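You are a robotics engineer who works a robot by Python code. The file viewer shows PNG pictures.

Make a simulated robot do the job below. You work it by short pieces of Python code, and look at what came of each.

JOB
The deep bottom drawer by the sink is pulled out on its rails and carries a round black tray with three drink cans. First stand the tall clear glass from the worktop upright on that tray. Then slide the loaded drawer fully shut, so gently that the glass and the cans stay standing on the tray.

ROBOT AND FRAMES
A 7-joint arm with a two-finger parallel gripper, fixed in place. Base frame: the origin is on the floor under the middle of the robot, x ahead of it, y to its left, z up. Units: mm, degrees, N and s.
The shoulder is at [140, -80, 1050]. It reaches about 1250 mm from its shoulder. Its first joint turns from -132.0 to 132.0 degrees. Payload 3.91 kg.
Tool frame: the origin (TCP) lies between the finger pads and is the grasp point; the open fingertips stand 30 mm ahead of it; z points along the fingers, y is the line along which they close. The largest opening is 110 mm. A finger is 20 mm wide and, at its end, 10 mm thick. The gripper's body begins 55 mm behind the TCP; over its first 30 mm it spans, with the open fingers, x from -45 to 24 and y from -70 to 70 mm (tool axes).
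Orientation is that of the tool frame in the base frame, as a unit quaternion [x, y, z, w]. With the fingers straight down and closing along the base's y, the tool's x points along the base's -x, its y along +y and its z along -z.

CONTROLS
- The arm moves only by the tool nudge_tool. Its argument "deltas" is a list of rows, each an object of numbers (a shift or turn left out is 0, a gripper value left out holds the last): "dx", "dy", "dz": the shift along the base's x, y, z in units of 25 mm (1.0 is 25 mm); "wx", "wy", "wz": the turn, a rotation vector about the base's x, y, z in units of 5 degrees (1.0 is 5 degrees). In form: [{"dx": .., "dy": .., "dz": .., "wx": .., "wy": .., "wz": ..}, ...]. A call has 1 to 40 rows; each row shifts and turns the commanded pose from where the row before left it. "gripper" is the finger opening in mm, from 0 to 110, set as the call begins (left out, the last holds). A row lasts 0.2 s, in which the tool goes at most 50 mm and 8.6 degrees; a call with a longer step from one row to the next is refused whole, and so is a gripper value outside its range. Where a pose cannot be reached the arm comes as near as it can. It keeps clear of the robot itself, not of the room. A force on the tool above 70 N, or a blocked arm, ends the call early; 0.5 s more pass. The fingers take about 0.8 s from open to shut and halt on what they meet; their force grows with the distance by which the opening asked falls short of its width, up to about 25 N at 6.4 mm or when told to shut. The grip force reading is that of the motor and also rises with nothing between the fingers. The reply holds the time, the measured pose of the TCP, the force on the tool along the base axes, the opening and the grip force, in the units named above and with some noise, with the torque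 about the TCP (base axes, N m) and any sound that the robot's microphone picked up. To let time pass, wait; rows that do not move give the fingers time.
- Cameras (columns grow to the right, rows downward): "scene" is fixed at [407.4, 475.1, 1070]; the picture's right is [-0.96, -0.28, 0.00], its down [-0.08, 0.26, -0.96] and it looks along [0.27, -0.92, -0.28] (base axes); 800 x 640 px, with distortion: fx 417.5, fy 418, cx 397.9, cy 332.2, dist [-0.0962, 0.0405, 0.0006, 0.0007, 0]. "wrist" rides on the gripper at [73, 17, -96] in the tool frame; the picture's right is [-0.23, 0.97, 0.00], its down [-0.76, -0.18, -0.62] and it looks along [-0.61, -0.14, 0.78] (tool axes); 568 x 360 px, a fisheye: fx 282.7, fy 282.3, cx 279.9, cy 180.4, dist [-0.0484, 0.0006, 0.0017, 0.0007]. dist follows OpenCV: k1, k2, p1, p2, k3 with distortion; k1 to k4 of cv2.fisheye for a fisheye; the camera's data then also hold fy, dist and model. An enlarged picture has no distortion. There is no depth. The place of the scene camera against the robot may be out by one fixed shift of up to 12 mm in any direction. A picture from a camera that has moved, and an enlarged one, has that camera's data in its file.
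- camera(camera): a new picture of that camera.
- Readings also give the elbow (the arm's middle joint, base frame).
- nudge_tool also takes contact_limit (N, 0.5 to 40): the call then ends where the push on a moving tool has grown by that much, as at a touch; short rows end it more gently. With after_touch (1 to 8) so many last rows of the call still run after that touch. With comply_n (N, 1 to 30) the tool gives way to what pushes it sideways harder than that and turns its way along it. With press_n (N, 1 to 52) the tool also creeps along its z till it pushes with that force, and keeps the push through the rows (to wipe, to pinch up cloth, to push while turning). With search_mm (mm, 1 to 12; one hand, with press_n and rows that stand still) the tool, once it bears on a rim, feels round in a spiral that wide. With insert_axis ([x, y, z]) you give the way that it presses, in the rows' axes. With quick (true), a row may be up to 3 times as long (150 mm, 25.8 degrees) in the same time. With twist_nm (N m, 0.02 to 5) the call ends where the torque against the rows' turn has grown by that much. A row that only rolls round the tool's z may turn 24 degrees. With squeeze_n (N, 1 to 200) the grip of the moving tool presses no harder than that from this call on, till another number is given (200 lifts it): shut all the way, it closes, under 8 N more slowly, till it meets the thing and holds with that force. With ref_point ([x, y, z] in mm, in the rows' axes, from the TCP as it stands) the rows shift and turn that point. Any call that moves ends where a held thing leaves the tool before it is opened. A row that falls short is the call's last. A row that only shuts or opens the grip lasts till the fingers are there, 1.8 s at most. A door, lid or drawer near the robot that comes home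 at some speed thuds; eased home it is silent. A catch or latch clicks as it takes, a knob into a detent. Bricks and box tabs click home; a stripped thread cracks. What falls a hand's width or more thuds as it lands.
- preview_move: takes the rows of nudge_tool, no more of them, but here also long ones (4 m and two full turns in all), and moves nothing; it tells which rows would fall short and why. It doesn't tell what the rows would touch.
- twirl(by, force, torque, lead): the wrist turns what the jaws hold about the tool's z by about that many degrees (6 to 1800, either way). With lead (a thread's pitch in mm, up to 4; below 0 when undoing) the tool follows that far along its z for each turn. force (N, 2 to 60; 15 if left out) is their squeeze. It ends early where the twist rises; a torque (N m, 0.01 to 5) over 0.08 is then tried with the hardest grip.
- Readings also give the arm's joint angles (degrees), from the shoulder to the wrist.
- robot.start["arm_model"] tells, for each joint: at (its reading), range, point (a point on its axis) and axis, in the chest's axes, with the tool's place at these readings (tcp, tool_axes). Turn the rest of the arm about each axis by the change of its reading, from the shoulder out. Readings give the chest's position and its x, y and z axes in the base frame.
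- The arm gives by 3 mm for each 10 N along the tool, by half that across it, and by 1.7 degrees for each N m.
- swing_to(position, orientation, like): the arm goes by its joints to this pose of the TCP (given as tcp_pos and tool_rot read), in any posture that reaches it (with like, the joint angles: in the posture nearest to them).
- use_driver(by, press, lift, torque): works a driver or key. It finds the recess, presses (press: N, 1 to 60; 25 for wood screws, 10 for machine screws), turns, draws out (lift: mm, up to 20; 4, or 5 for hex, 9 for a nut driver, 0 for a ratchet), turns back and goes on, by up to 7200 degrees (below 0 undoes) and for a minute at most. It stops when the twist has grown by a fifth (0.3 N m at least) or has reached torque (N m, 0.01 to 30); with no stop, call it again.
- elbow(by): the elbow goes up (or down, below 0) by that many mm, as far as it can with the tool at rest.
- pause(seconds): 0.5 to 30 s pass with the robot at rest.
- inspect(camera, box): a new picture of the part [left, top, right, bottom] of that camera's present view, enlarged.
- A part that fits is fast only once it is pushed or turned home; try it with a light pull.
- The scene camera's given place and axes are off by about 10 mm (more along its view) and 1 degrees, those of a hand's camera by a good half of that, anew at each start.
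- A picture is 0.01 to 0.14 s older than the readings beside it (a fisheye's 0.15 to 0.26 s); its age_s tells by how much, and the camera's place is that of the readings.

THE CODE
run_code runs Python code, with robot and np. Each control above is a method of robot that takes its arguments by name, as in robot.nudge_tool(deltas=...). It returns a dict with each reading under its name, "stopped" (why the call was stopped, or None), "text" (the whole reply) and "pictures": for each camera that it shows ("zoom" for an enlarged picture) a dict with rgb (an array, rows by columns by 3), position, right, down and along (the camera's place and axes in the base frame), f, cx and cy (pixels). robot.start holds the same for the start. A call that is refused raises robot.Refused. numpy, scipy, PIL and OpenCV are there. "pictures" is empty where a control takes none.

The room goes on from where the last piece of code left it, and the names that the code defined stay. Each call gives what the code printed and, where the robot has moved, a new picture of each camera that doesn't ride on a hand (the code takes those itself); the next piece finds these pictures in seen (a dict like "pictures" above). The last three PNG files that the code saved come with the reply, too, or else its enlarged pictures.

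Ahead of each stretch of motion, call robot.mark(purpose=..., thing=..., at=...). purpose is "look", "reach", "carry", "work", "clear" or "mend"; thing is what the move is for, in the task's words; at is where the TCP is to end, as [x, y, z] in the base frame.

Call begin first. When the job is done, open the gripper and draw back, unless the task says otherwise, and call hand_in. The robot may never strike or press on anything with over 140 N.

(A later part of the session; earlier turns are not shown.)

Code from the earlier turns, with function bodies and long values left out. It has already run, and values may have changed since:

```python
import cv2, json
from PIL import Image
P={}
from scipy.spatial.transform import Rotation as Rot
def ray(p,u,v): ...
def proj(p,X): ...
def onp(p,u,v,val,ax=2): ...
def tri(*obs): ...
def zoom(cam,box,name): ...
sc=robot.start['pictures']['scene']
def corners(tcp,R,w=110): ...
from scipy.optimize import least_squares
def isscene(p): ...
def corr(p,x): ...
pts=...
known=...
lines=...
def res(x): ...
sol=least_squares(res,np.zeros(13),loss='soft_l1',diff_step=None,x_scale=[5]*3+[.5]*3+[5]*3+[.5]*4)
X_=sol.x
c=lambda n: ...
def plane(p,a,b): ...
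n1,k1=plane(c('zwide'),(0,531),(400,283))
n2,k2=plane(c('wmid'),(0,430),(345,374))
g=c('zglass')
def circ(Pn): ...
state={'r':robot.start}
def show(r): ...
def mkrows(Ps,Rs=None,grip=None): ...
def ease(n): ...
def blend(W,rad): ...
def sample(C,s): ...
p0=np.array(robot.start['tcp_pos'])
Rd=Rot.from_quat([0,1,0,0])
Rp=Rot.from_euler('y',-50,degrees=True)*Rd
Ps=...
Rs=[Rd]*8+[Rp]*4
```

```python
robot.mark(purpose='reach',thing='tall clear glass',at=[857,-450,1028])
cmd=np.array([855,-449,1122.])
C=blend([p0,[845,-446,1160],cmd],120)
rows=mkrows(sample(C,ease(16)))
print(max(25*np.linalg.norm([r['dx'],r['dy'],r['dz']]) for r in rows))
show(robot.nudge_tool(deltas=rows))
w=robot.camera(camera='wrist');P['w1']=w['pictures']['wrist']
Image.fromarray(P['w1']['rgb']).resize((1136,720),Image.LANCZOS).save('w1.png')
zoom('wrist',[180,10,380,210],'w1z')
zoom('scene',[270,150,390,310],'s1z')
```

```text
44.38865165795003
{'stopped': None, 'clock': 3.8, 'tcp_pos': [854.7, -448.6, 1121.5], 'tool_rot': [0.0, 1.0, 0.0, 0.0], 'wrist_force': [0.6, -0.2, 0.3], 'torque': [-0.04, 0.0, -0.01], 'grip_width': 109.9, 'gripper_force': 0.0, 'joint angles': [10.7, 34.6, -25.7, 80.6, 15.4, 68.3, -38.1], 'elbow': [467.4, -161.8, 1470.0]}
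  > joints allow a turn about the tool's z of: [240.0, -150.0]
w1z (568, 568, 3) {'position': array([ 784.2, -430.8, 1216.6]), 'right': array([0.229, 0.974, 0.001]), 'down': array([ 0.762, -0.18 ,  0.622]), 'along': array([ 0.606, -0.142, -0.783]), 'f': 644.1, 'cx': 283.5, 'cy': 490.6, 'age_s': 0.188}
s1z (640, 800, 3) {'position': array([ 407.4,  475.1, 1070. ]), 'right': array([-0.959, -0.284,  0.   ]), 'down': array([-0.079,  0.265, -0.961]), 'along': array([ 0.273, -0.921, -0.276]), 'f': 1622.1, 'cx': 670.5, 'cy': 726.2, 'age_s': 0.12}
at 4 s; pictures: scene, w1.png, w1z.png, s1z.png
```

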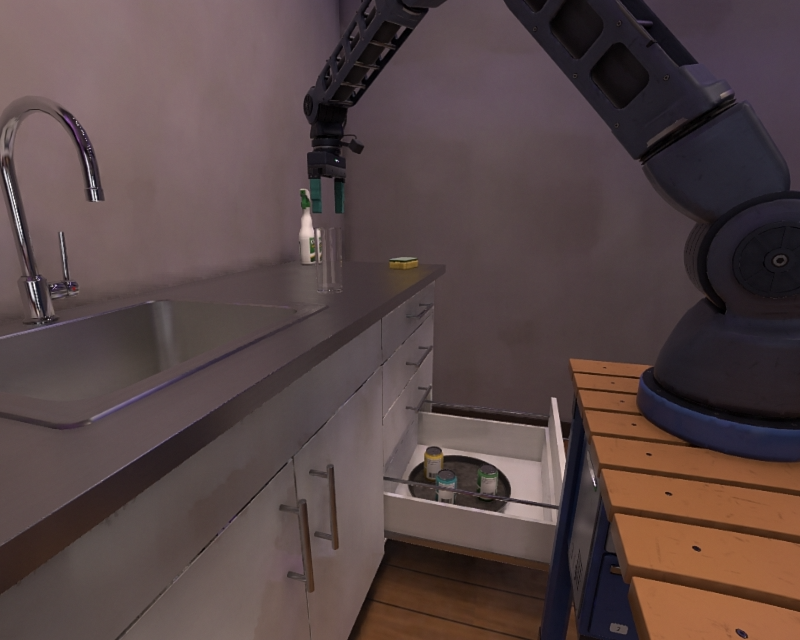

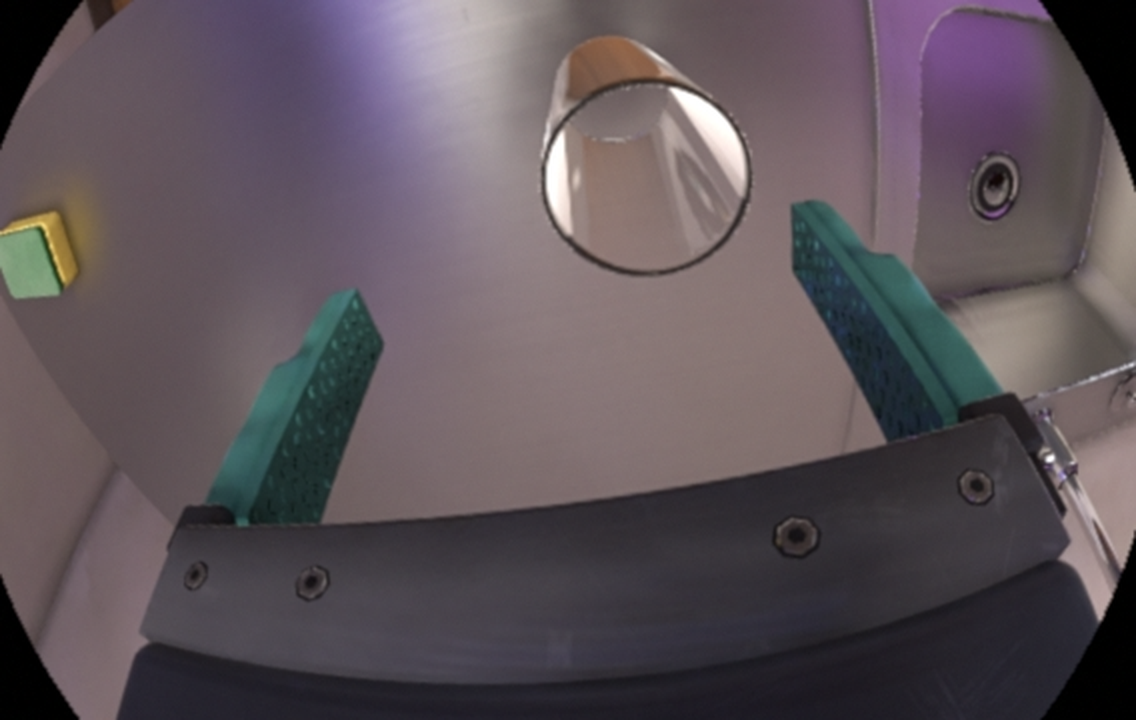

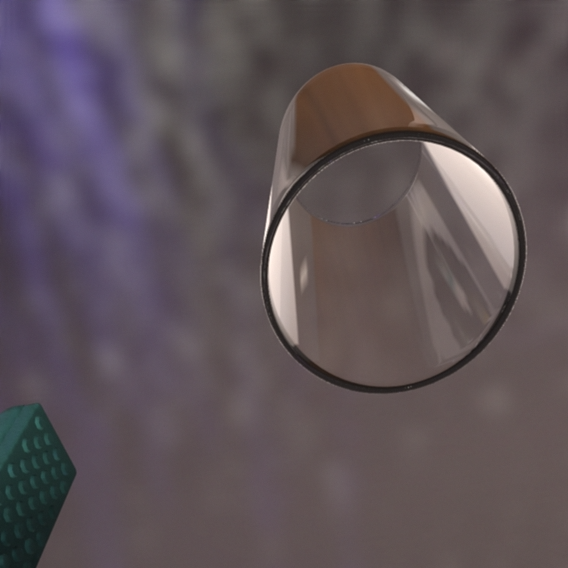

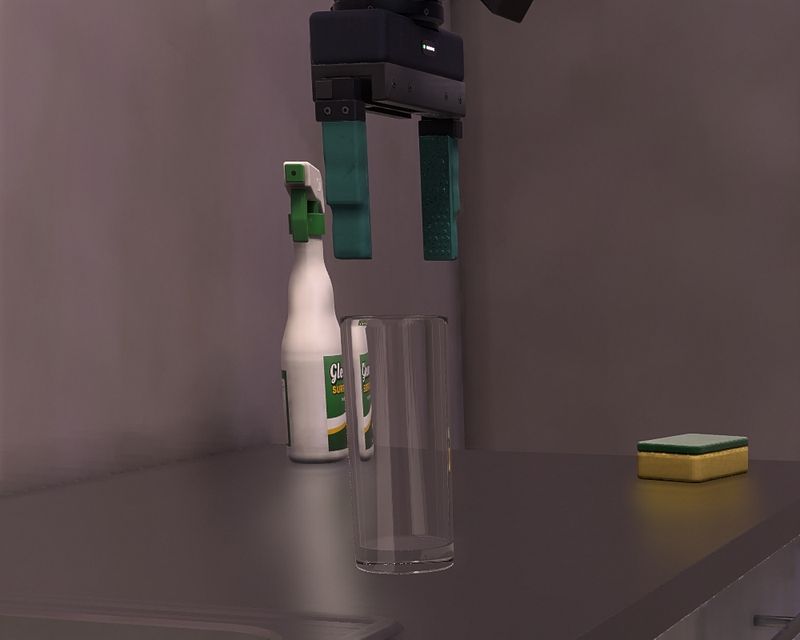

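```python
known+=[('s1z',423,261,[864.7,-503.6,1091.5]),('s1z',451,261,[844.7,-503.6,1091.5]),('s1z',372,259,[844.7,-393.6,1091.5])]
print(proj(c('s1z'),[k[3] for k in known[-3:]]))
sol=least_squares(res,X_,loss='soft_l1',x_scale=[5]*3+[.5]*3+[5]*3+[.5]*4);X_=sol.x;print(X_,sol.cost)
rim=[(261,275),(390,130),(527,245),(388,393),(300,363),(490,352),(480,158),(300,175)]
for z in (1056,1060,1064):
    cc=circ([onp(c('w1z'),u,v,z) for u,v in rim]);print(z,cc, onp(c('zglass'),382,94,cc[0][1],1), onp(c('zglass'),401,539,cc[0][1],1))
for k,obs in pts.items(): print(k,tri(*[(c(n),u,v) for n,u,v in obs]))
```

```text
[[417.12  265.609]
 [446.275 265.519]
 [366.08  264.619]]
[ -1.002 -14.669  -9.4     0.317  -0.058  -0.085  -2.454  -0.127   7.906
  -0.614  -0.592  -0.55    0.092] 15.753097482962612
1056 (array([ 851.364, -423.772]), np.float64(32.153008717872815), array([-0.1,  0.4, -0.5, -0.5, -0.4,  1.3, -0.9,  0.6])) [ 847.465 -423.772 1059.249] [ 847.639 -423.772  910.995]
1060 (array([ 849.73 , -424.044]), np.float64(31.319645561147556), array([-0.1,  0.3, -0.5, -0.5, -0.4,  1.2, -0.8,  0.6])) [ 847.598 -424.044 1059.241] [ 847.772 -424.044  910.942]
1064 (array([ 848.097, -424.317]), np.float64(30.486282404434686), array([-0.1,  0.3, -0.5, -0.5, -0.4,  1.2, -0.8,  0.6])) [ 847.731 -424.317 1059.233] [ 847.905 -424.317  910.889]
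yel (array([ 648. , -768.5,  307.7]), [0.6, 0.6])
teal (array([ 581.7, -644.9,  305.9]), [0.6, 0.6])
green (array([ 457.3, -710.9,  306.1]), [0.3, 0.3])
spot (array([ 503.2, -809.6,  192. ]), [0.5, 0.5])
ffi (array([  261.5, -1030.9,   439.1]), [0.2, 0.2])
ffo (array([  246.1, -1028.9,   440.7]), [0.0, 0.0])
farrail (array([ 264.8, -991.5,  382.4]), [0.8, 0.8])
fl1 (array([ 275.6, -980.2,  195. ]), [1.2, 1.2])
fl2 (array([ 759.1, -989.6,  187.5]), [0.2, 0.2])
wt (array([  677.4, -1044.1,   910.6]), [0.8, 0.8])
h3n (array([ 679.8, -629.1,  516.8]), [0.6, 0.6])
h3f (array([ 679.2, -831.8,  516.2]), [0.2, 0.2])
h3pn (array([ 716.2, -650.9,  514.3]), [0.1, 0.1])
h3pf (array([ 716.7, -810.8,  514.6]), [0.4, 0.4])
dtop (array([679.2,  42.3, 695.6]), [0.2, 0.2])
dpt (array([715.9,  43.1, 676.7]), [0.1, 0.1])
dpb (array([716.4,  42.4, 547.6]), [0.2, 0.2])
d2pb (array([716. , -50.6, 548.7]), [0.2, 0.2])
doorbot (array([ 718. , -427.9,  153.2]), [0.1, 0.1])
doortop (array([ 718.6, -427.9,  733.3]), [1.3, 1.3])
at 4 s; pictures: none, as the robot has not moved
```

```python
tgt=np.array([849.5,-424.3,1027.])
robot.mark(purpose='reach',thing='tall clear glass',at=tgt.tolist())
C=blend([cmd,[849.5,-424.3,1103],tgt],18)
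Ps=sample(C,ease(9));print(Ps)
r=robot.nudge_tool(deltas=mkrows(Ps));show(r);cmd=tgt
if r['stopped'] is None and np.linalg.norm(r['wrist_force'])<4:
    r=robot.nudge_tool(deltas=[dict(gripper=0)],squeeze_n=18);show(r)
w=robot.camera(camera='wrist');P['w2']=w['pictures']['wrist']
Image.fromarray(P['w2']['rgb']).resize((1136,720),Image.LANCZOS).save('w2.png')
zoom('scene',[270,170,390,310],'s2z');
```

```text
[[ 855.    -449.    1122.   ]
 [ 854.449 -446.525 1120.096]
 [ 852.862 -439.4   1114.615]
 [ 850.731 -429.83  1104.748]
 [ 849.534 -424.455 1088.693]
 [ 849.5   -424.3   1070.441]
 [ 849.5   -424.3   1053.285]
 [ 849.5   -424.3   1039.299]
 [ 849.5   -424.3   1030.17 ]
 [ 849.5   -424.3   1027.   ]]
{'stopped': None, 'clock': 5.9, 'tcp_pos': [849.5, -424.1, 1027.1], 'tool_rot': [0.0, 1.0, 0.0, 0.0], 'wrist_force': [0.0, 0.3, 0.1], 'torque': [0.0, -0.02, 0.01], 'grip_width': 109.9, 'gripper_force': 0.0, 'joint angles': [9.1, 37.1, -24.7, 88.2, 17.3, 58.5, -38.5], 'elbow': [492.7, -155.1, 1456.3]}
  > joints allow a turn about the tool's z of: [240.0, -190.0]
Traceback (most recent call last):
  File "code12", line 8, in <module>
    r=robot.nudge_tool(deltas=[dict(gripper=0)],squeeze_n=18);show(r)
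Refused: a row must be an object with the names that the interface gives
at 6 s; pictures: scene
```

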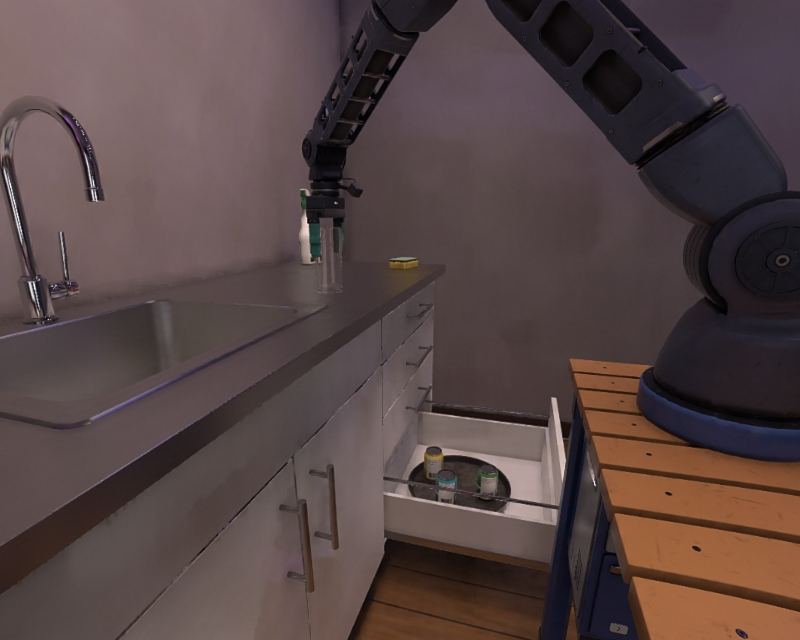

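```python
w=robot.camera(camera='wrist');P['w2']=w['pictures']['wrist']
def ring(cx,cy,z,r,n=40):
    a=np.linspace(0,2*np.pi,n,endpoint=False);return np.c_[cx+r*np.cos(a),cy+r*np.sin(a),np.full(n,z)]
def overlay(name,Xs,s=1,out=None):
    im=cv2.resize(np.ascontiguousarray(P[name]['rgb']),None,fx=s,fy=s,interpolation=cv2.INTER_CUBIC)
    for u,v in proj(c(name),Xs): cv2.circle(im,(int(round((u+.5)*s-.5)),int(round((v+.5)*s-.5))),1,(255,0,0),-1)
    Image.fromarray(im).save((out or name)+'.png')
G=np.r_[ring(849.5,-424.1,1059,31.5),ring(849.5,-424.1,911,29.8)]
overlay('w2',G,2)
zoom('scene',[270,170,390,310],'s2z');overlay('s2z',G)
```

```text
s2z (640, 800, 3) {'position': array([ 407.4,  475.1, 1070. ]), 'right': array([-0.959, -0.284,  0.   ]), 'down': array([-0.079,  0.265, -0.961]), 'along': array([ 0.273, -0.921, -0.276]), 'f': 1859.9, 'cx': 709.3, 'cy': 738.9, 'age_s': 0.088}
at 6 s; pictures: w2.png, s2z.png
```

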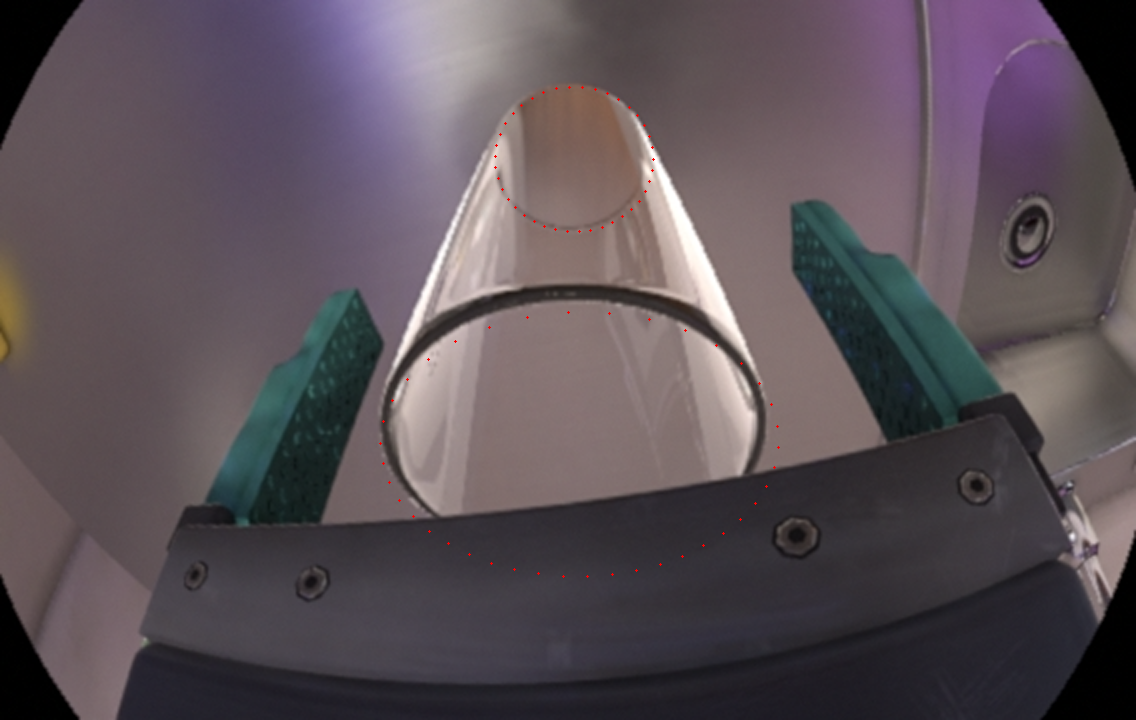

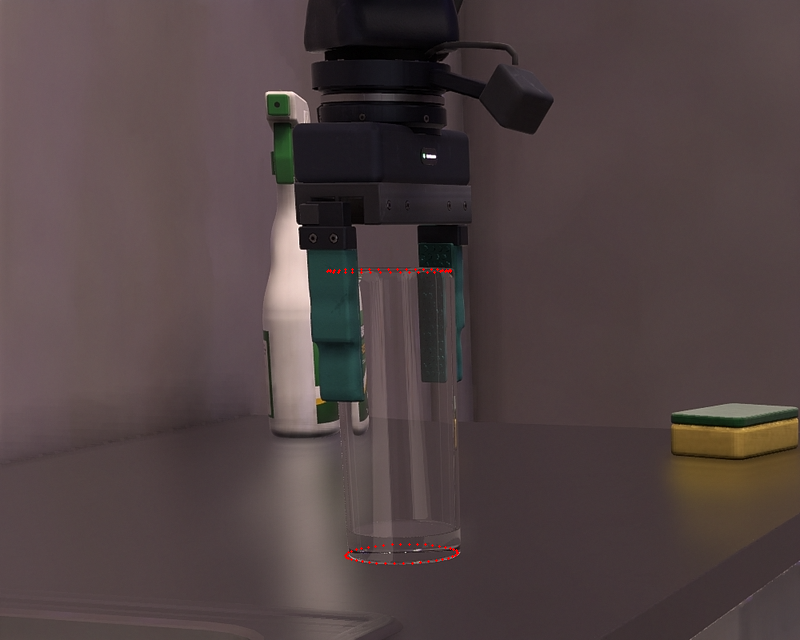

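```python
r=robot.nudge_tool(deltas=[dict(dx=0)],gripper=0,squeeze_n=18);show(r)
w=robot.camera(camera='wrist');P['w3']=w['pictures']['wrist']
overlay('w3',G,2)
zoom('scene',[270,170,390,310],'s3z');
```

```text
{'stopped': None, 'clock': 8.4, 'tcp_pos': [849.6, -423.7, 1027.0], 'tool_rot': [0.0, 1.0, 0.0, 0.0], 'wrist_force': [-0.5, -0.5, 0.3], 'torque': [-0.01, 0.02, 0.01], 'grip_width': 62.5, 'gripper_force': 15.6, 'joint angles': [9.1, 37.1, -24.7, 88.2, 17.2, 58.5, -38.5], 'elbow': [492.7, -155.1, 1456.3]}
  > mean force: [0.01, -0.2, 0.29]
  > joints allow a turn about the tool's z of: [240.0, -190.0]
s3z (640, 800, 3) {'position': array([ 407.4,  475.1, 1070. ]), 'right': array([-0.959, -0.284,  0.   ]), 'down': array([-0.079,  0.265, -0.961]), 'along': array([ 0.273, -0.921, -0.276]), 'f': 1859.9, 'cx': 709.3, 'cy': 738.9, 'age_s': 0.094}
at 8 s; pictures: scene, w3.png, s3z.png
```

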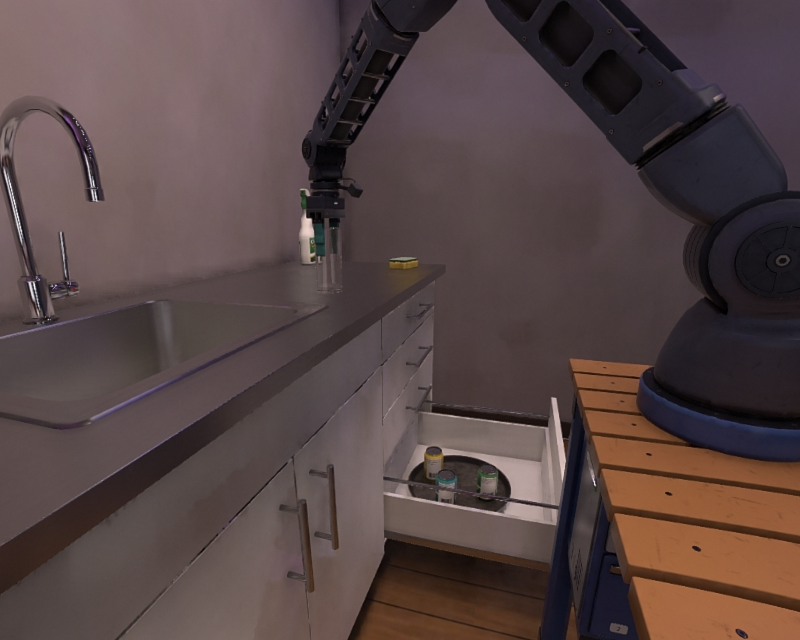

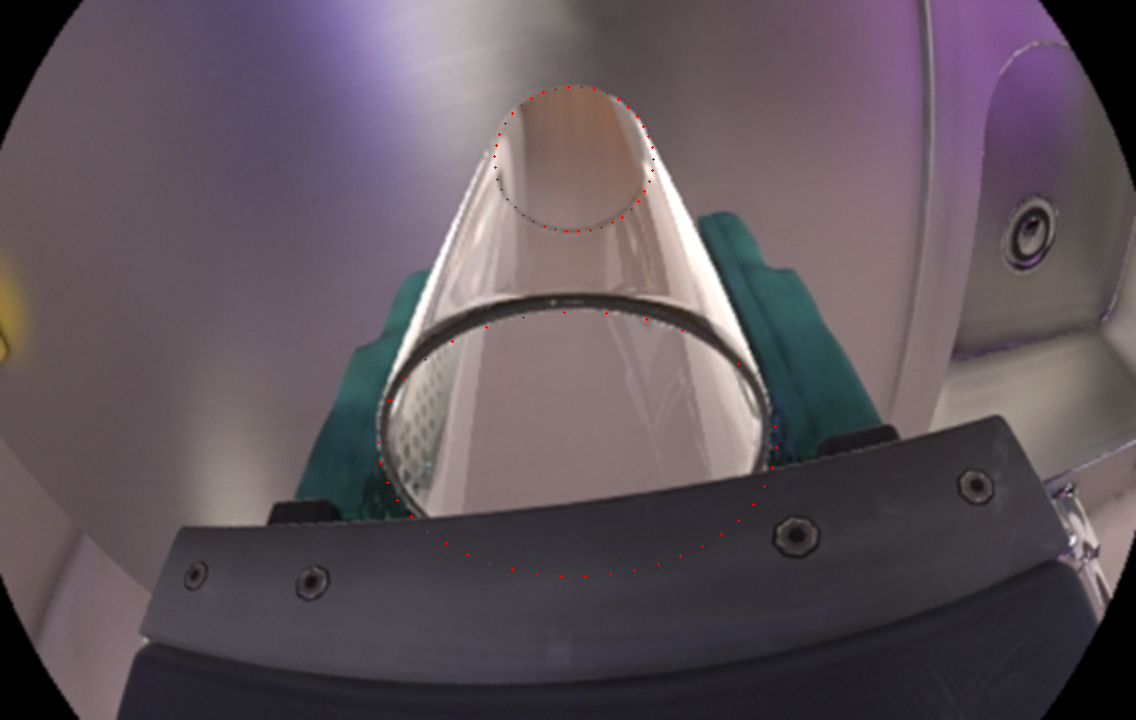

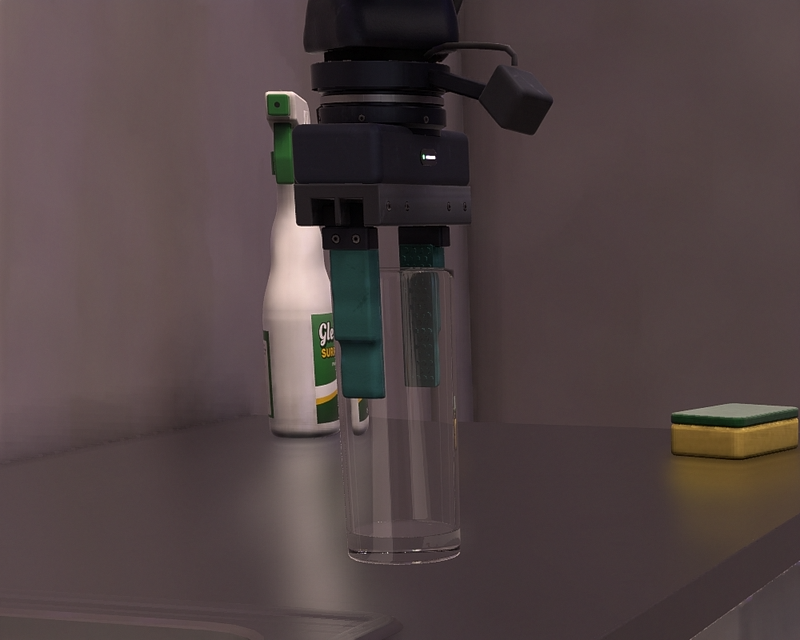

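```python
robot.mark(purpose='carry',thing='tall clear glass',at=[528,-822,308])
tgt=np.array([528,-822,460.])
C=blend([cmd,[849.5,-424.3,1095],[535,-700,1095],[528,-822,740],tgt],[45,150,130])
Ps=sample(C,ease(40));print(Ps[::2].round(0), np.linalg.norm(np.diff(Ps,axis=0),axis=1).max())
rows=mkrows(Ps);pv=robot.preview_move(deltas=rows)['text'];print(pv)
if 'every row' in pv:
    r=robot.nudge_tool(deltas=rows);show(r);cmd=tgt
w=robot.camera(camera='wrist');P['w4']=w['pictures']['wrist']
overlay('w4',np.r_[ring(528,-822,192,30),ring(553,-739,216,174),ring(648,-768.5,307,27),ring(581.7,-645,307,27),ring(457.3,-711,307,27)],2)
zoom('scene',[390,380,540,530],'s4z');
```

```text
[[ 850. -424. 1027.]
 [ 850. -424. 1034.]
 [ 849. -424. 1053.]
 [ 841. -431. 1083.]
 [ 810. -459. 1095.]
 [ 769. -495. 1095.]
 [ 720. -537. 1095.]
 [ 666. -585. 1095.]
 [ 608. -637. 1090.]
 [ 559. -692. 1055.]
 [ 535. -735.  987.]
 [ 531. -764.  908.]
 [ 530. -790.  830.]
 [ 529. -809.  754.]
 [ 528. -819.  683.]
 [ 528. -822.  618.]
 [ 528. -822.  563.]
 [ 528. -822.  519.]
 [ 528. -822.  486.]
 [ 528. -822.  467.]
 [ 528. -822.  460.]] 42.326676588105784
every row is in reach
{'stopped': None, 'clock': 16.8, 'tcp_pos': [528.2, -822.0, 460.0], 'tool_rot': [0.0, 1.0, 0.0, 0.0], 'wrist_force': [0.0, 0.4, -3.1], 'torque': [-0.01, 0.01, 0.03], 'grip_width': 62.8, 'gripper_force': 15.2, 'joint angles': [53.4, 84.3, -15.7, 66.0, 29.2, 33.4, -80.0], 'elbow': [453.0, -520.5, 1060.6]}
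  > joints allow a turn about the tool's z of: [270.0, -140.0]
s4z (640, 800, 3) {'position': array([ 407.4,  475.1, 1070. ]), 'right': array([-0.959, -0.284,  0.   ]), 'down': array([-0.079,  0.265, -0.961]), 'along': array([ 0.273, -0.921, -0.276]), 'f': 1719.0, 'cx': 115.8, 'cy': -196.9, 'age_s': 0.06}
at 17 s; pictures: scene, w4.png, s4z.png
```

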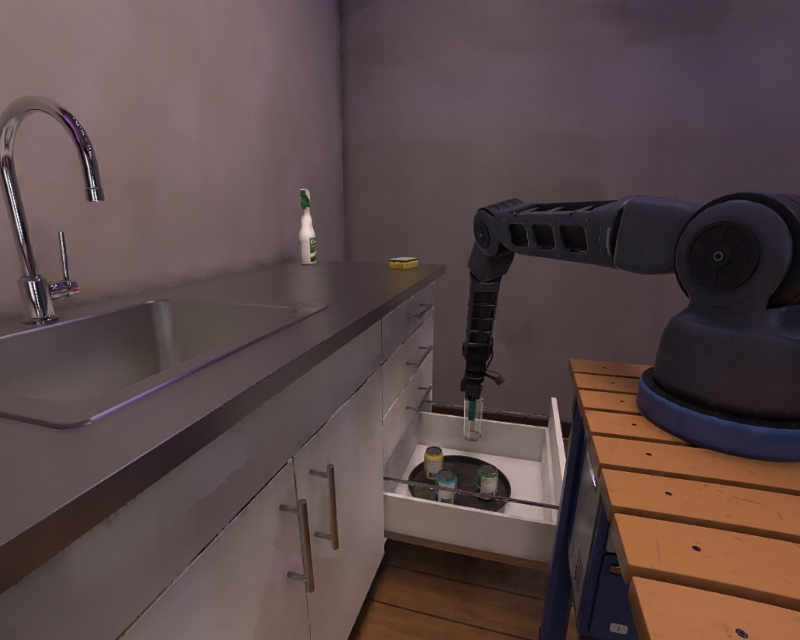

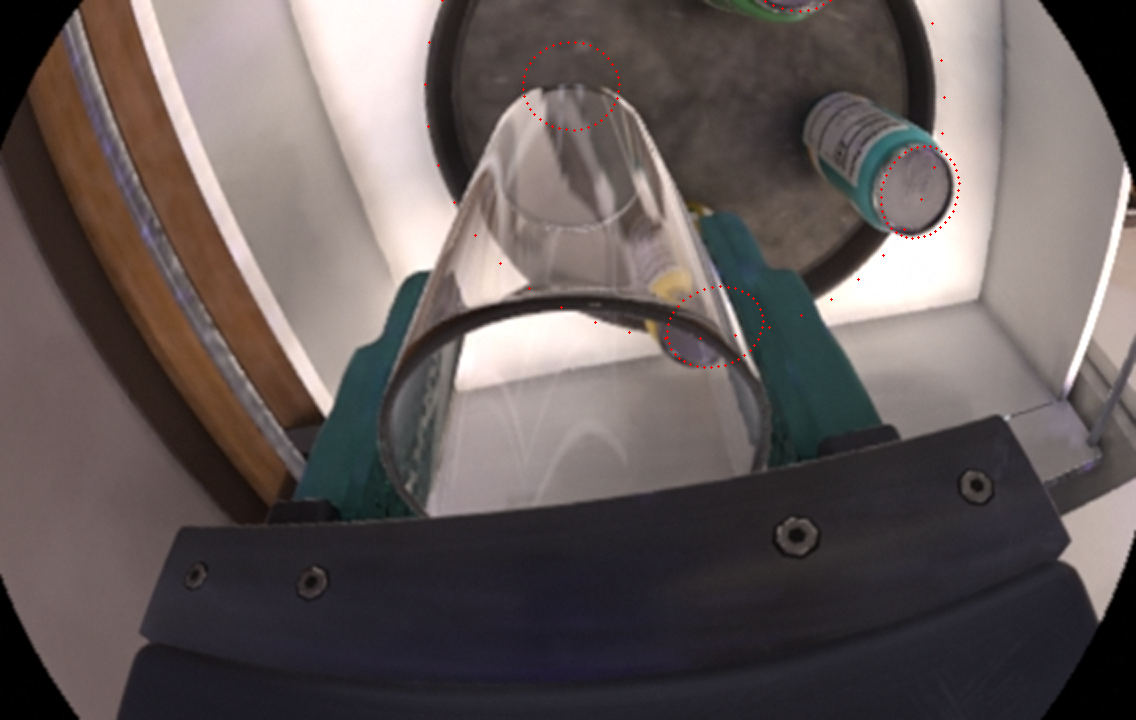

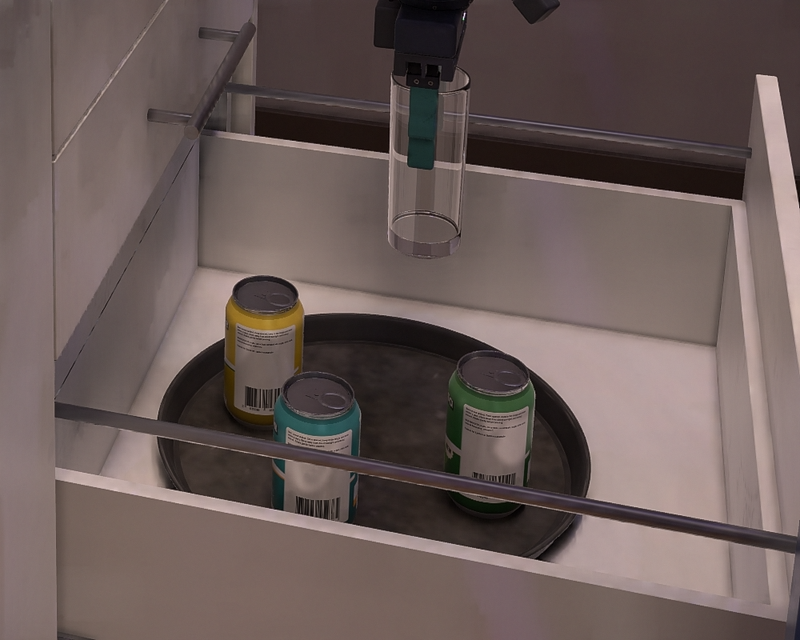

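```python
pts['teal'].append(('w4',456.7,94.6))
known+=[('s4z',421,169,[528.2,-783.5,430])]
print(proj(c('s4z'),[[528.2,-783.5,430],[528.2,-822+30,344]]))
sol=least_squares(res,X_,loss='soft_l1',x_scale=[5]*3+[.5]*3+[5]*3+[.5]*4);X_=sol.x;print(X_,sol.cost)
for k,obs in pts.items(): print(k,tri(*[(c(n),u,v) for n,u,v in obs]))
print(onp(c('zglass'),401,539,-424,1),onp(c('s4z'),423,259,-822+30,1))
zoom('wrist',[200,0,480,180],'w4z');
```

```text
[[420.205 171.21 ]
 [416.315 261.434]]
[ -2.39  -15.259 -10.881   0.252  -0.002  -0.002  -2.246  -0.168   8.061
  -0.659  -0.688  -0.455  -0.043] 16.292722253790963
yel (array([ 648.9, -771.5,  303.7]), [0.6, 0.6])
teal (array([ 582.5, -647.3,  301.9]), [0.7, 0.6, 0.1])
green (array([ 457.5, -713.1,  302.3]), [0.3, 0.3])
spot (array([ 503.5, -812.6,  187.2]), [0.6, 0.6])
ffi (array([  260.1, -1034.6,   435.1]), [0.4, 0.4])
ffo (array([  244.6, -1032.5,   436.7]), [0.2, 0.2])
farrail (array([ 263.5, -994.9,  378.2]), [0.6, 0.6])
fl1 (array([ 274.6, -983.7,  189.8]), [1.1, 1.1])
fl2 (array([ 760.5, -994.7,  182.1]), [0.3, 0.3])
wt (array([  677.7, -1049.3,   908.9]), [0.7, 0.7])
h3n (array([ 680.7, -631.3,  514.3]), [0.6, 0.6])
h3f (array([ 679.9, -835.2,  513.2]), [0.2, 0.2])
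h3pn (array([ 717.3, -653.3,  511.7]), [0.2, 0.2])
h3pf (array([ 717.6, -814.1,  511.7]), [0.4, 0.4])
dtop (array([681. ,  42.2, 694.5]), [0.2, 0.2])
dpt (array([717.9,  42.9, 675.5]), [0.2, 0.2])
dpb (array([718.6,  42.3, 545.7]), [0.2, 0.2])
d2pb (array([718. , -50.9, 546.9]), [0.2, 0.2])
doorbot (array([ 719.9, -429.6,  148.8]), [0.0, 0.0])
doortop (array([ 719.6, -429.1,  732.1]), [1.3, 1.3])
[ 848.247 -424.     910.734] [ 522.899 -792.     344.857]
w4z (568, 568, 3) {'position': array([ 456.7, -804. ,  555.5]), 'right': array([ 0.226,  0.974, -0.001]), 'down': array([ 0.762, -0.176,  0.623]), 'along': array([ 0.607, -0.142, -0.782]), 'f': 377.4, 'cx': 132.7, 'cy': 480.5, 'age_s': 0.195}
at 17 s; pictures: w4z.png
```

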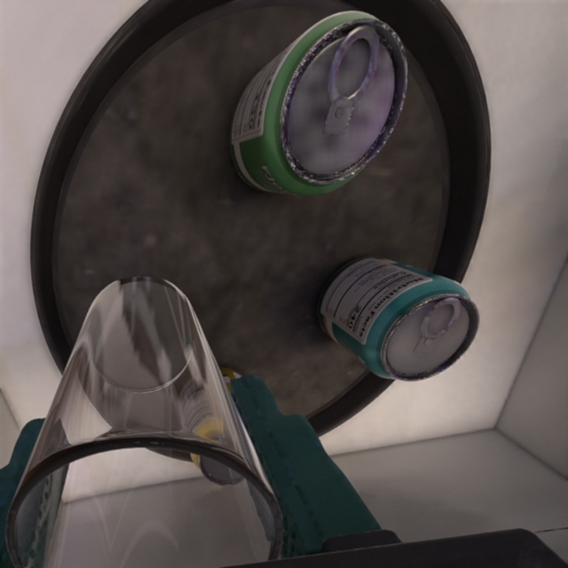

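```python
print(tri((c('ztray'),497,308),(c('wtray'),232,296),(c('w4z'),152,242)))
tgt=np.array([528,-822,316.])
r=robot.nudge_tool(deltas=mkrows(sample(np.array([cmd,tgt]),ease(9))));show(r);cmd=tgt
if r['stopped'] is None and r['wrist_force'][2]<-1.5:
    r=robot.nudge_tool(deltas=[dict(dz=-1.5/25)]*18,contact_limit=2.5);show(r)
zoom('scene',[410,410,530,520],'s5z');
w=robot.camera(camera='wrist');P['w5']=w['pictures']['wrist'];Image.fromarray(P['w5']['rgb']).resize((1136,720),Image.LANCZOS).save('w5.png')
```

```text
(array([ 503.8, -808.6,  191.3]), [1.0, 2.3, 1.9])
{'stopped': None, 'clock': 19.3, 'tcp_pos': [528.3, -820.7, 315.5], 'tool_rot': [0.0, 1.0, 0.0, 0.0], 'wrist_force': [0.9, 0.2, -2.4], 'torque': [0.02, 0.02, -0.02], 'grip_width': 62.8, 'gripper_force': 15.0, 'joint angles': [54.9, 100.9, -16.7, 46.9, 29.3, 35.3, -76.2], 'elbow': [430.9, -512.7, 905.9]}
  > joints allow a turn about the tool's z of: [260.0, -120.0]
{'stopped': "stopped in row 9: the force on the tool changed by as much as was asked; the commanded pose now lies on the row's line, as far along as the tool got", 'clock': 21.5, 'tcp_pos': [527.5, -821.7, 306.9], 'tool_rot': [0.0, 1.0, 0.0, 0.0], 'wrist_force': [0.1, 0.2, -1.4], 'torque': [0.05, 0.01, 0.02], 'grip_width': 62.8, 'gripper_force': 14.8, 'joint angles': [55.1, 102.2, -16.9, 45.0, 29.1, 35.8, -75.7], 'elbow': [426.4, -512.2, 892.0]}
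  > joints allow a turn about the tool's z of: [260.0, -120.0]
  > stopped in row 9: the force on the tool changed by as much as was asked; the commanded pose now lies on the row's line, as far along as the tool got
s5z (640, 800, 3) {'position': array([ 407.4,  475.1, 1070. ]), 'right': array([-0.959, -0.284,  0.   ]), 'down': array([-0.079,  0.265, -0.961]), 'along': array([ 0.273, -0.921, -0.276]), 'f': 2334.6, 'cx': -12.7, 'cy': -436.2, 'age_s': 0.094}
at 22 s; pictures: scene, s5z.png, w5.png
```

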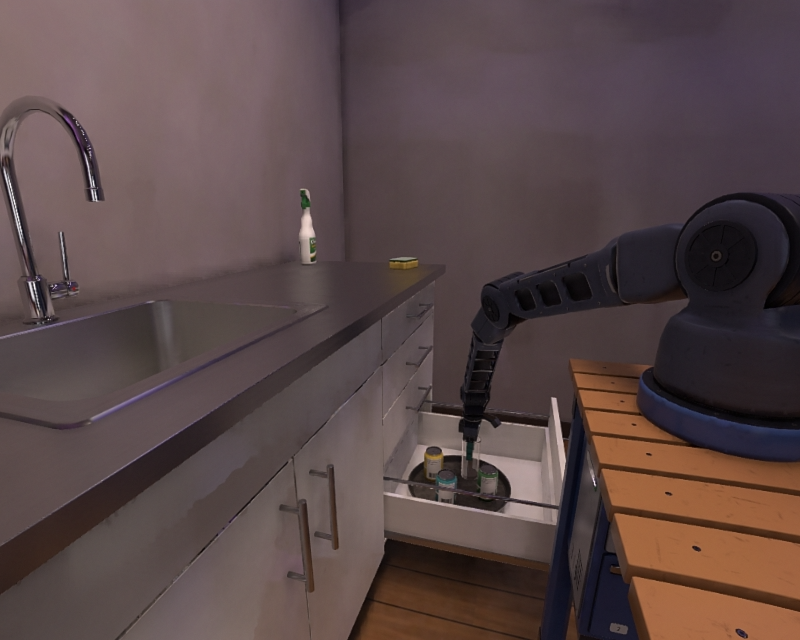

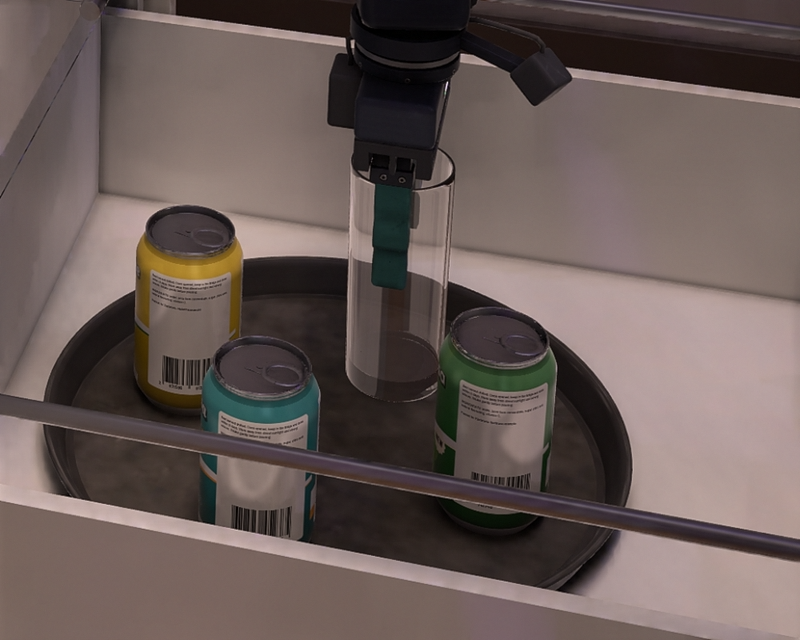

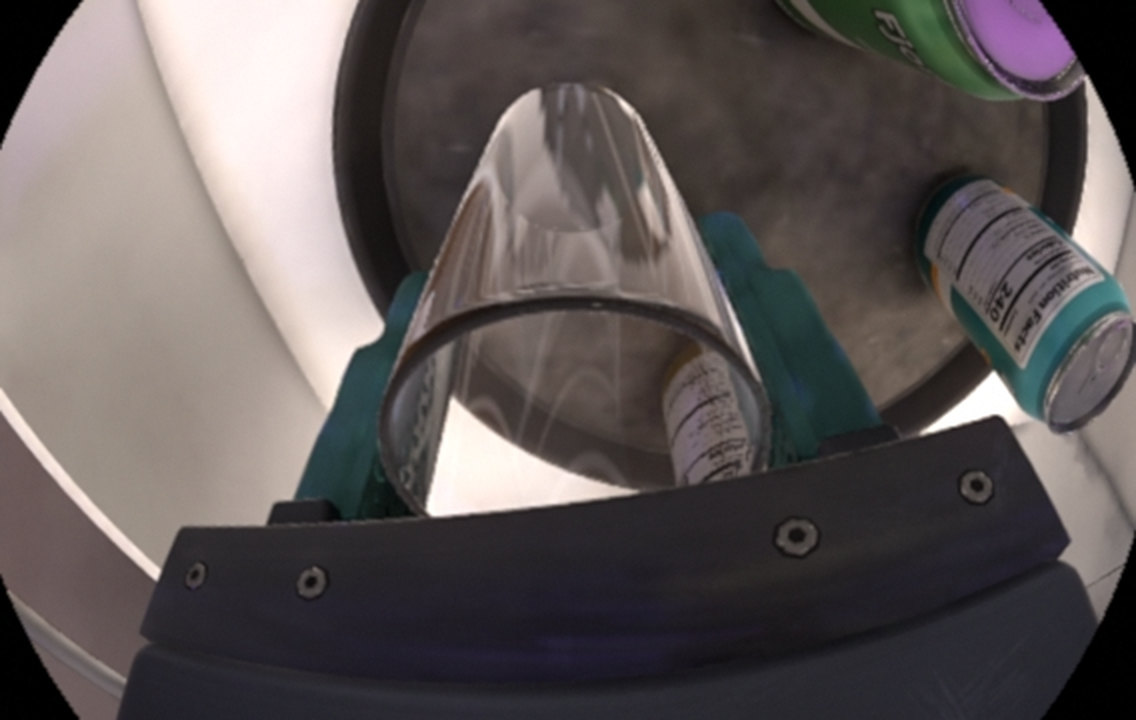

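```python
robot.mark(purpose='clear',thing='tall clear glass',at=[528,-822,415])
r=robot.nudge_tool(deltas=[dict(dx=0)],gripper=95);show(r)
cmd=np.array([528,-822,r['tcp_pos'][2]])
if r['grip_width']>88:
    tgt=np.array([528,-822,415.])
    r=robot.nudge_tool(deltas=mkrows(sample(np.array([cmd,tgt]),ease(6))));show(r);cmd=tgt
zoom('scene',[410,410,530,520],'s6z');
w=robot.camera(camera='wrist');P['w6']=w['pictures']['wrist'];Image.fromarray(P['w6']['rgb']).resize((1136,720),Image.LANCZOS).save('w6.png')
zoom('scene',[535,390,595,460],'s6h');
```

```text
{'stopped': None, 'clock': 22.3, 'tcp_pos': [527.5, -821.7, 306.7], 'tool_rot': [0.0, 1.0, 0.0, 0.0], 'wrist_force': [-0.4, 0.3, -0.7], 'torque': [0.0, -0.01, 0.03], 'grip_width': 94.6, 'gripper_force': 0.1, 'joint angles': [55.1, 102.3, -16.9, 44.9, 29.0, 35.9, -75.6], 'elbow': [424.8, -512.3, 892.3]}
  > mean force: [-0.14, 0.34, -0.45]
  > joints allow a turn about the tool's z of: [260.0, -120.0]
{'stopped': None, 'clock': 23.9, 'tcp_pos': [527.5, -822.8, 414.0], 'tool_rot': [0.0, 1.0, 0.0, 0.001], 'wrist_force': [1.0, 0.1, 0.9], 'torque': [-0.02, 0.01, -0.02], 'grip_width': 94.6, 'gripper_force': 0.1, 'joint angles': [54.3, 88.9, -14.8, 61.2, 28.0, 33.0, -78.6], 'elbow': [448.7, -525.5, 1018.2]}
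  > joints allow a turn about the tool's z of: [270.0, -140.0]
s6z (640, 800, 3) {'position': array([ 407.4,  475.1, 1070. ]), 'right': array([-0.959, -0.284,  0.   ]), 'down': array([-0.079,  0.265, -0.961]), 'along': array([ 0.273, -0.921, -0.276]), 'f': 2334.6, 'cx': -12.7, 'cy': -436.2, 'age_s': 0.064}
s6h (640, 800, 3) {'position': array([ 407.4,  475.1, 1070. ]), 'right': array([-0.959, -0.284,  0.   ]), 'down': array([-0.079,  0.265, -0.961]), 'along': array([ 0.273, -0.921, -0.276]), 'f': 3672.3, 'cx': -1099.7, 'cy': -513.2, 'age_s': 0.064}
at 24 s; pictures: scene, s6z.png, w6.png, s6h.png
```

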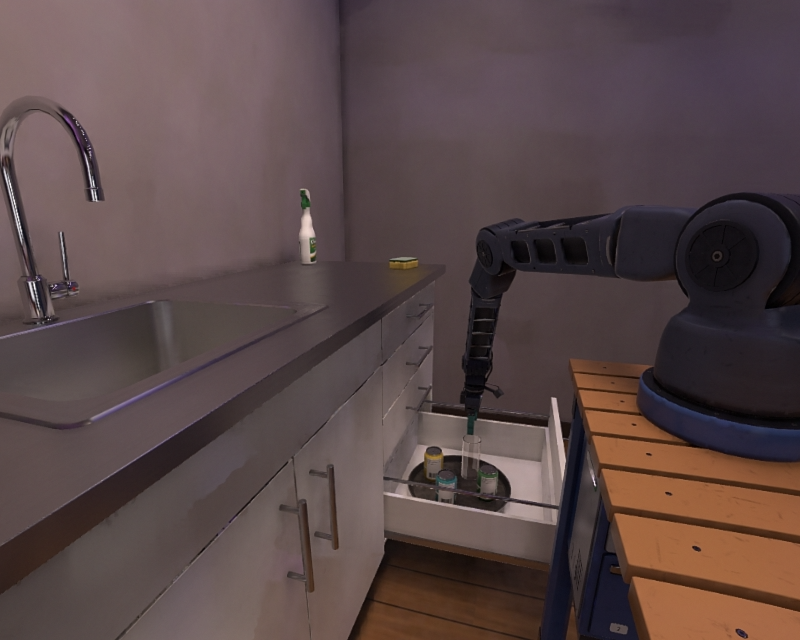

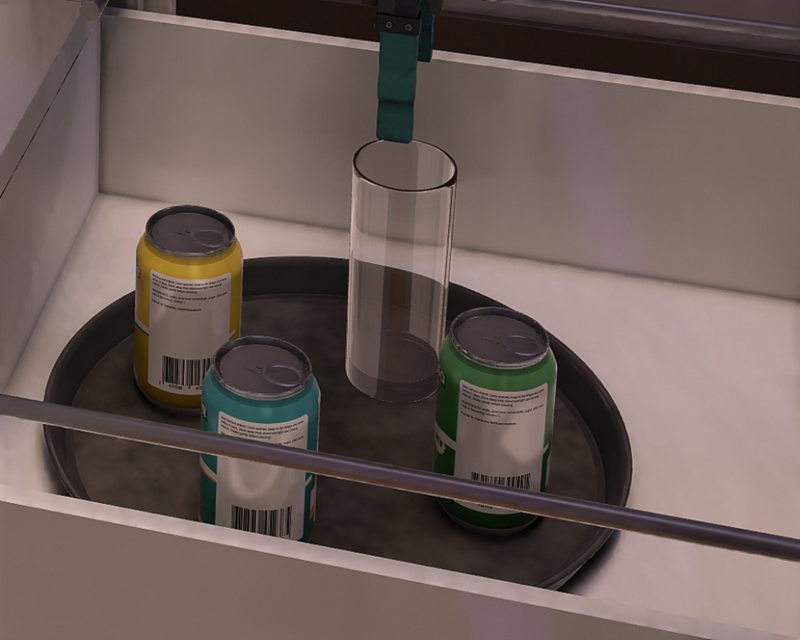

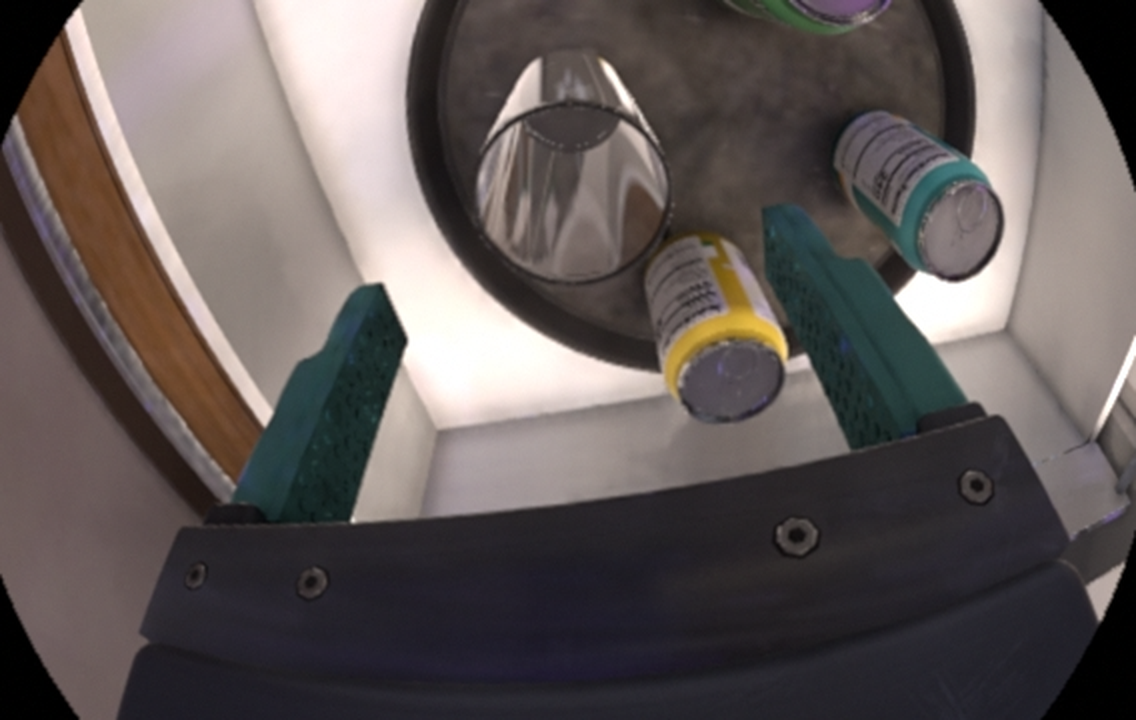

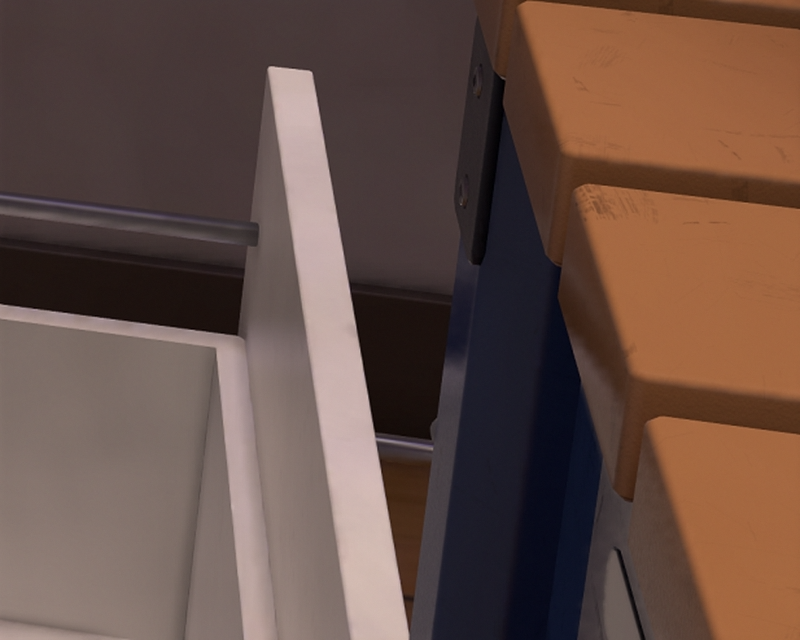

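```python
pts['yel'].append(('w6',731/2-.25,381/2-.25));pts['teal'].append(('w6',960/2-.25,230/2-.25));pts['fl2'].append(('w6',438/2-.25,430/2-.25))
sol=least_squares(res,X_,loss='soft_l1',x_scale=[5]*3+[.5]*3+[5]*3+[.5]*4);X_=sol.x;print(X_,sol.cost)
for k in ('yel','teal','spot','ffi','ffo','h3n','h3f','h3pn','h3pf','doorbot'): print(k,tri(*[(c(n),u,v) for n,u,v in pts[k]]))
print('post',onp(c('s6h'),405,446,-812,1))
for z in (380,390,400): print(z,[onp(c('wz0'),u,v,z) for u,v in [(208,169),(318,132)]])
am=robot.start['arm_model'];ch=np.array([140.2,0.6,1049.7])
def fk(q):
    R=np.eye(3);t=np.zeros(3);pp=[];aa=[]
    for i in range(7):
        p=np.array(am['point'][i]);a=np.array(am['axis'][i]);a/=np.linalg.norm(a)
        pp.append(R@p+t+ch);aa.append(R@a)
        Ri=Rot.from_rotvec(a*np.radians(q[i]-am['at'][i])).as_matrix()
        t=R@(p-Ri@p)+t;R=R@Ri
    return R@am['tcp']+t+ch,R@np.array(am['tool_axes']).T,np.array(pp),np.array(aa)
def track(q,Ps,Rs):
    q=np.array(q,float);out=[]
    for p,Rr in zip(Ps,Rs):
        for it in range(30):
            x,R,pp,aa=fk(q)
            e=np.r_[(p-x)/300,(Rr*Rot.from_matrix(R).inv()).as_rotvec()]
            J=np.r_[np.cross(aa,x-pp).T/300,aa.T]
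            q+=np.degrees(J.T@np.linalg.solve(J@J.T+1e-3*np.eye(6),e))*.5
        out.append(np.r_[q,pp[3]])
    return np.array(out)
from scipy.spatial.transform import Slerp
q0=state['r']['joint angles']
pre=np.array([140,-732,432.])
C=blend([cmd,[520,-820,545],[130,-732,545],pre],[110,90])
s=ease(26);Ps=sample(C,s);print(np.linalg.norm(np.diff(Ps,axis=0),axis=1).max())
for roll in (90,-90):
    Rh=Rot.from_euler('y',-60,degrees=True)*Rd*Rot.from_euler('z',roll,degrees=True)
    u=np.clip((s-.05)/.85,0,1)
    Rs=Slerp([0,1],Rot.concatenate([Rd,Rh]))(u);Rs=[Rs[i] for i in range(len(u))]
    P2=list(Ps)+[np.array([x,-732,398.]) for x in np.linspace(194,668,10)];R2=Rs+[Rh]*10
    print(roll,Rh.as_matrix().T,max(np.degrees((Rs[i+1]*Rs[i].inv()).magnitude()) for i in range(len(Rs)-1)))
    print(track(q0,P2,R2)[::3].round(0))
    print(robot.preview_move(deltas=mkrows(P2,R2))['text'])
```

```text
[ -2.697 -15.065 -11.465   0.249   0.017  -0.005  -2.702   0.255   7.484
  -0.583  -0.553  -0.414  -0.043] 21.95137053374858
yel (array([ 648.1, -769.4,  303.9]), [1.1, 0.7, 0.5])
teal (array([ 582. , -645.6,  302.1]), [0.9, 1.0, 0.9, 0.5])
spot (array([ 502.7, -808.9,  189.3]), [0.7, 0.7])
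ffi (array([  260.1, -1030.9,   436.3]), [0.2, 0.2])
ffo (array([  244.7, -1028.9,   437.9]), [0.0, 0.0])
h3n (array([ 680. , -629.1,  515. ]), [0.6, 0.6])
h3f (array([ 679. , -832. ,  514.2]), [0.1, 0.1])
h3pn (array([ 716.4, -650.9,  512.5]), [0.1, 0.1])
h3pf (array([ 716.6, -811.1,  512.7]), [0.5, 0.5])
doorbot (array([ 718.6, -426.7,  151.1]), [0.3, 0.3])
post [ 221.427 -812.     389.79 ]
380 [array([ 202.43 , -835.525,  380.   ]), array([ 205.082, -632.697,  380.   ])]
390 [array([ 204.363, -829.21 ,  390.   ]), array([ 206.985, -628.706,  390.   ])]
400 [array([ 206.297, -822.895,  400.   ]), array([ 208.889, -624.715,  400.   ])]
34.21029633272681
90 [[-0.     1.    -0.   ]
 [ 0.5    0.     0.866]
 [ 0.866  0.    -0.5  ]] 7.407866164839469
[[  54.   89.  -15.   61.   28.   33.  -79.  447. -526. 1016.]
 [  54.   87.  -15.   63.   28.   33.  -79.  448. -526. 1035.]
 [  58.   81.  -12.   68.   31.   36.  -78.  423. -541. 1089.]
 [  66.   75.   -6.   77.   38.   38.  -79.  349. -570. 1151.]
 [  80.   73.    0.   85.   46.   41.  -82.  233. -601. 1167.]
 [  93.   74.    4.   89.   54.   48.  -82.  112. -610. 1159.]
 [ 104.   76.    5.   90.   59.   55.  -80.   12. -600. 1135.]
 [ 110.   84.    6.   86.   63.   59.  -76.  -40. -591. 1065.]
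 [ 110.   88.    6.   82.   63.   59.  -77.  -38. -591. 1024.]
 [ 107.   92.    8.   79.   65.   56.  -77.  -10. -597.  982.]
 [  99.   93.   15.   80.   72.   47.  -78.   67. -612.  975.]
 [  90.   96.   22.   76.   77.   40.  -76.  157. -613.  955.]
 [  78.   99.   26.   66.   80.   34.  -70.  266. -593.  926.]]
every row is in reach
-90 [[-0.    -1.    -0.   ]
 [-0.5    0.    -0.866]
 [ 0.866  0.    -0.5  ]] 7.407866164839469
[[  54.   89.  -15.   61.   28.   33.  -79.  447. -526. 1016.]
 [  54.   87.  -15.   63.   28.   33.  -79.  448. -526. 1035.]
 [  58.   79.   -9.   73.   27.   24.  -91.  420. -541. 1107.]
 [  74.   71.    8.   88.   20.    8. -113.  287. -585. 1182.]
 [ 102.   75.   29.   98.    1.   -2. -135.   55. -605. 1153.]
 [ 126.   86.   44.  100.  -19.    6. -156. -156. -534. 1059.]
 [ 144.   98.   54.   96.  -29.   27. -178. -267. -424.  950.]
 [ 148.  108.   58.   86.  -31.   44. -195. -269. -379.  857.]
 [ 147.  112.   58.   82.  -32.   45. -198. -253. -380.  827.]
 [ 143.  116.   58.   79.  -32.   42. -198. -216. -398.  793.]
 [ 131.  118.   59.   80.  -33.   31. -192. -139. -458.  779.]
 [ 116.  119.   63.   76.  -32.   22. -187.  -29. -511.  769.]
 [  99.  121.   69.   66.  -30.   19. -184.  109. -537.  761.]]
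every row is in reach
at 24 s; pictures: scene
```

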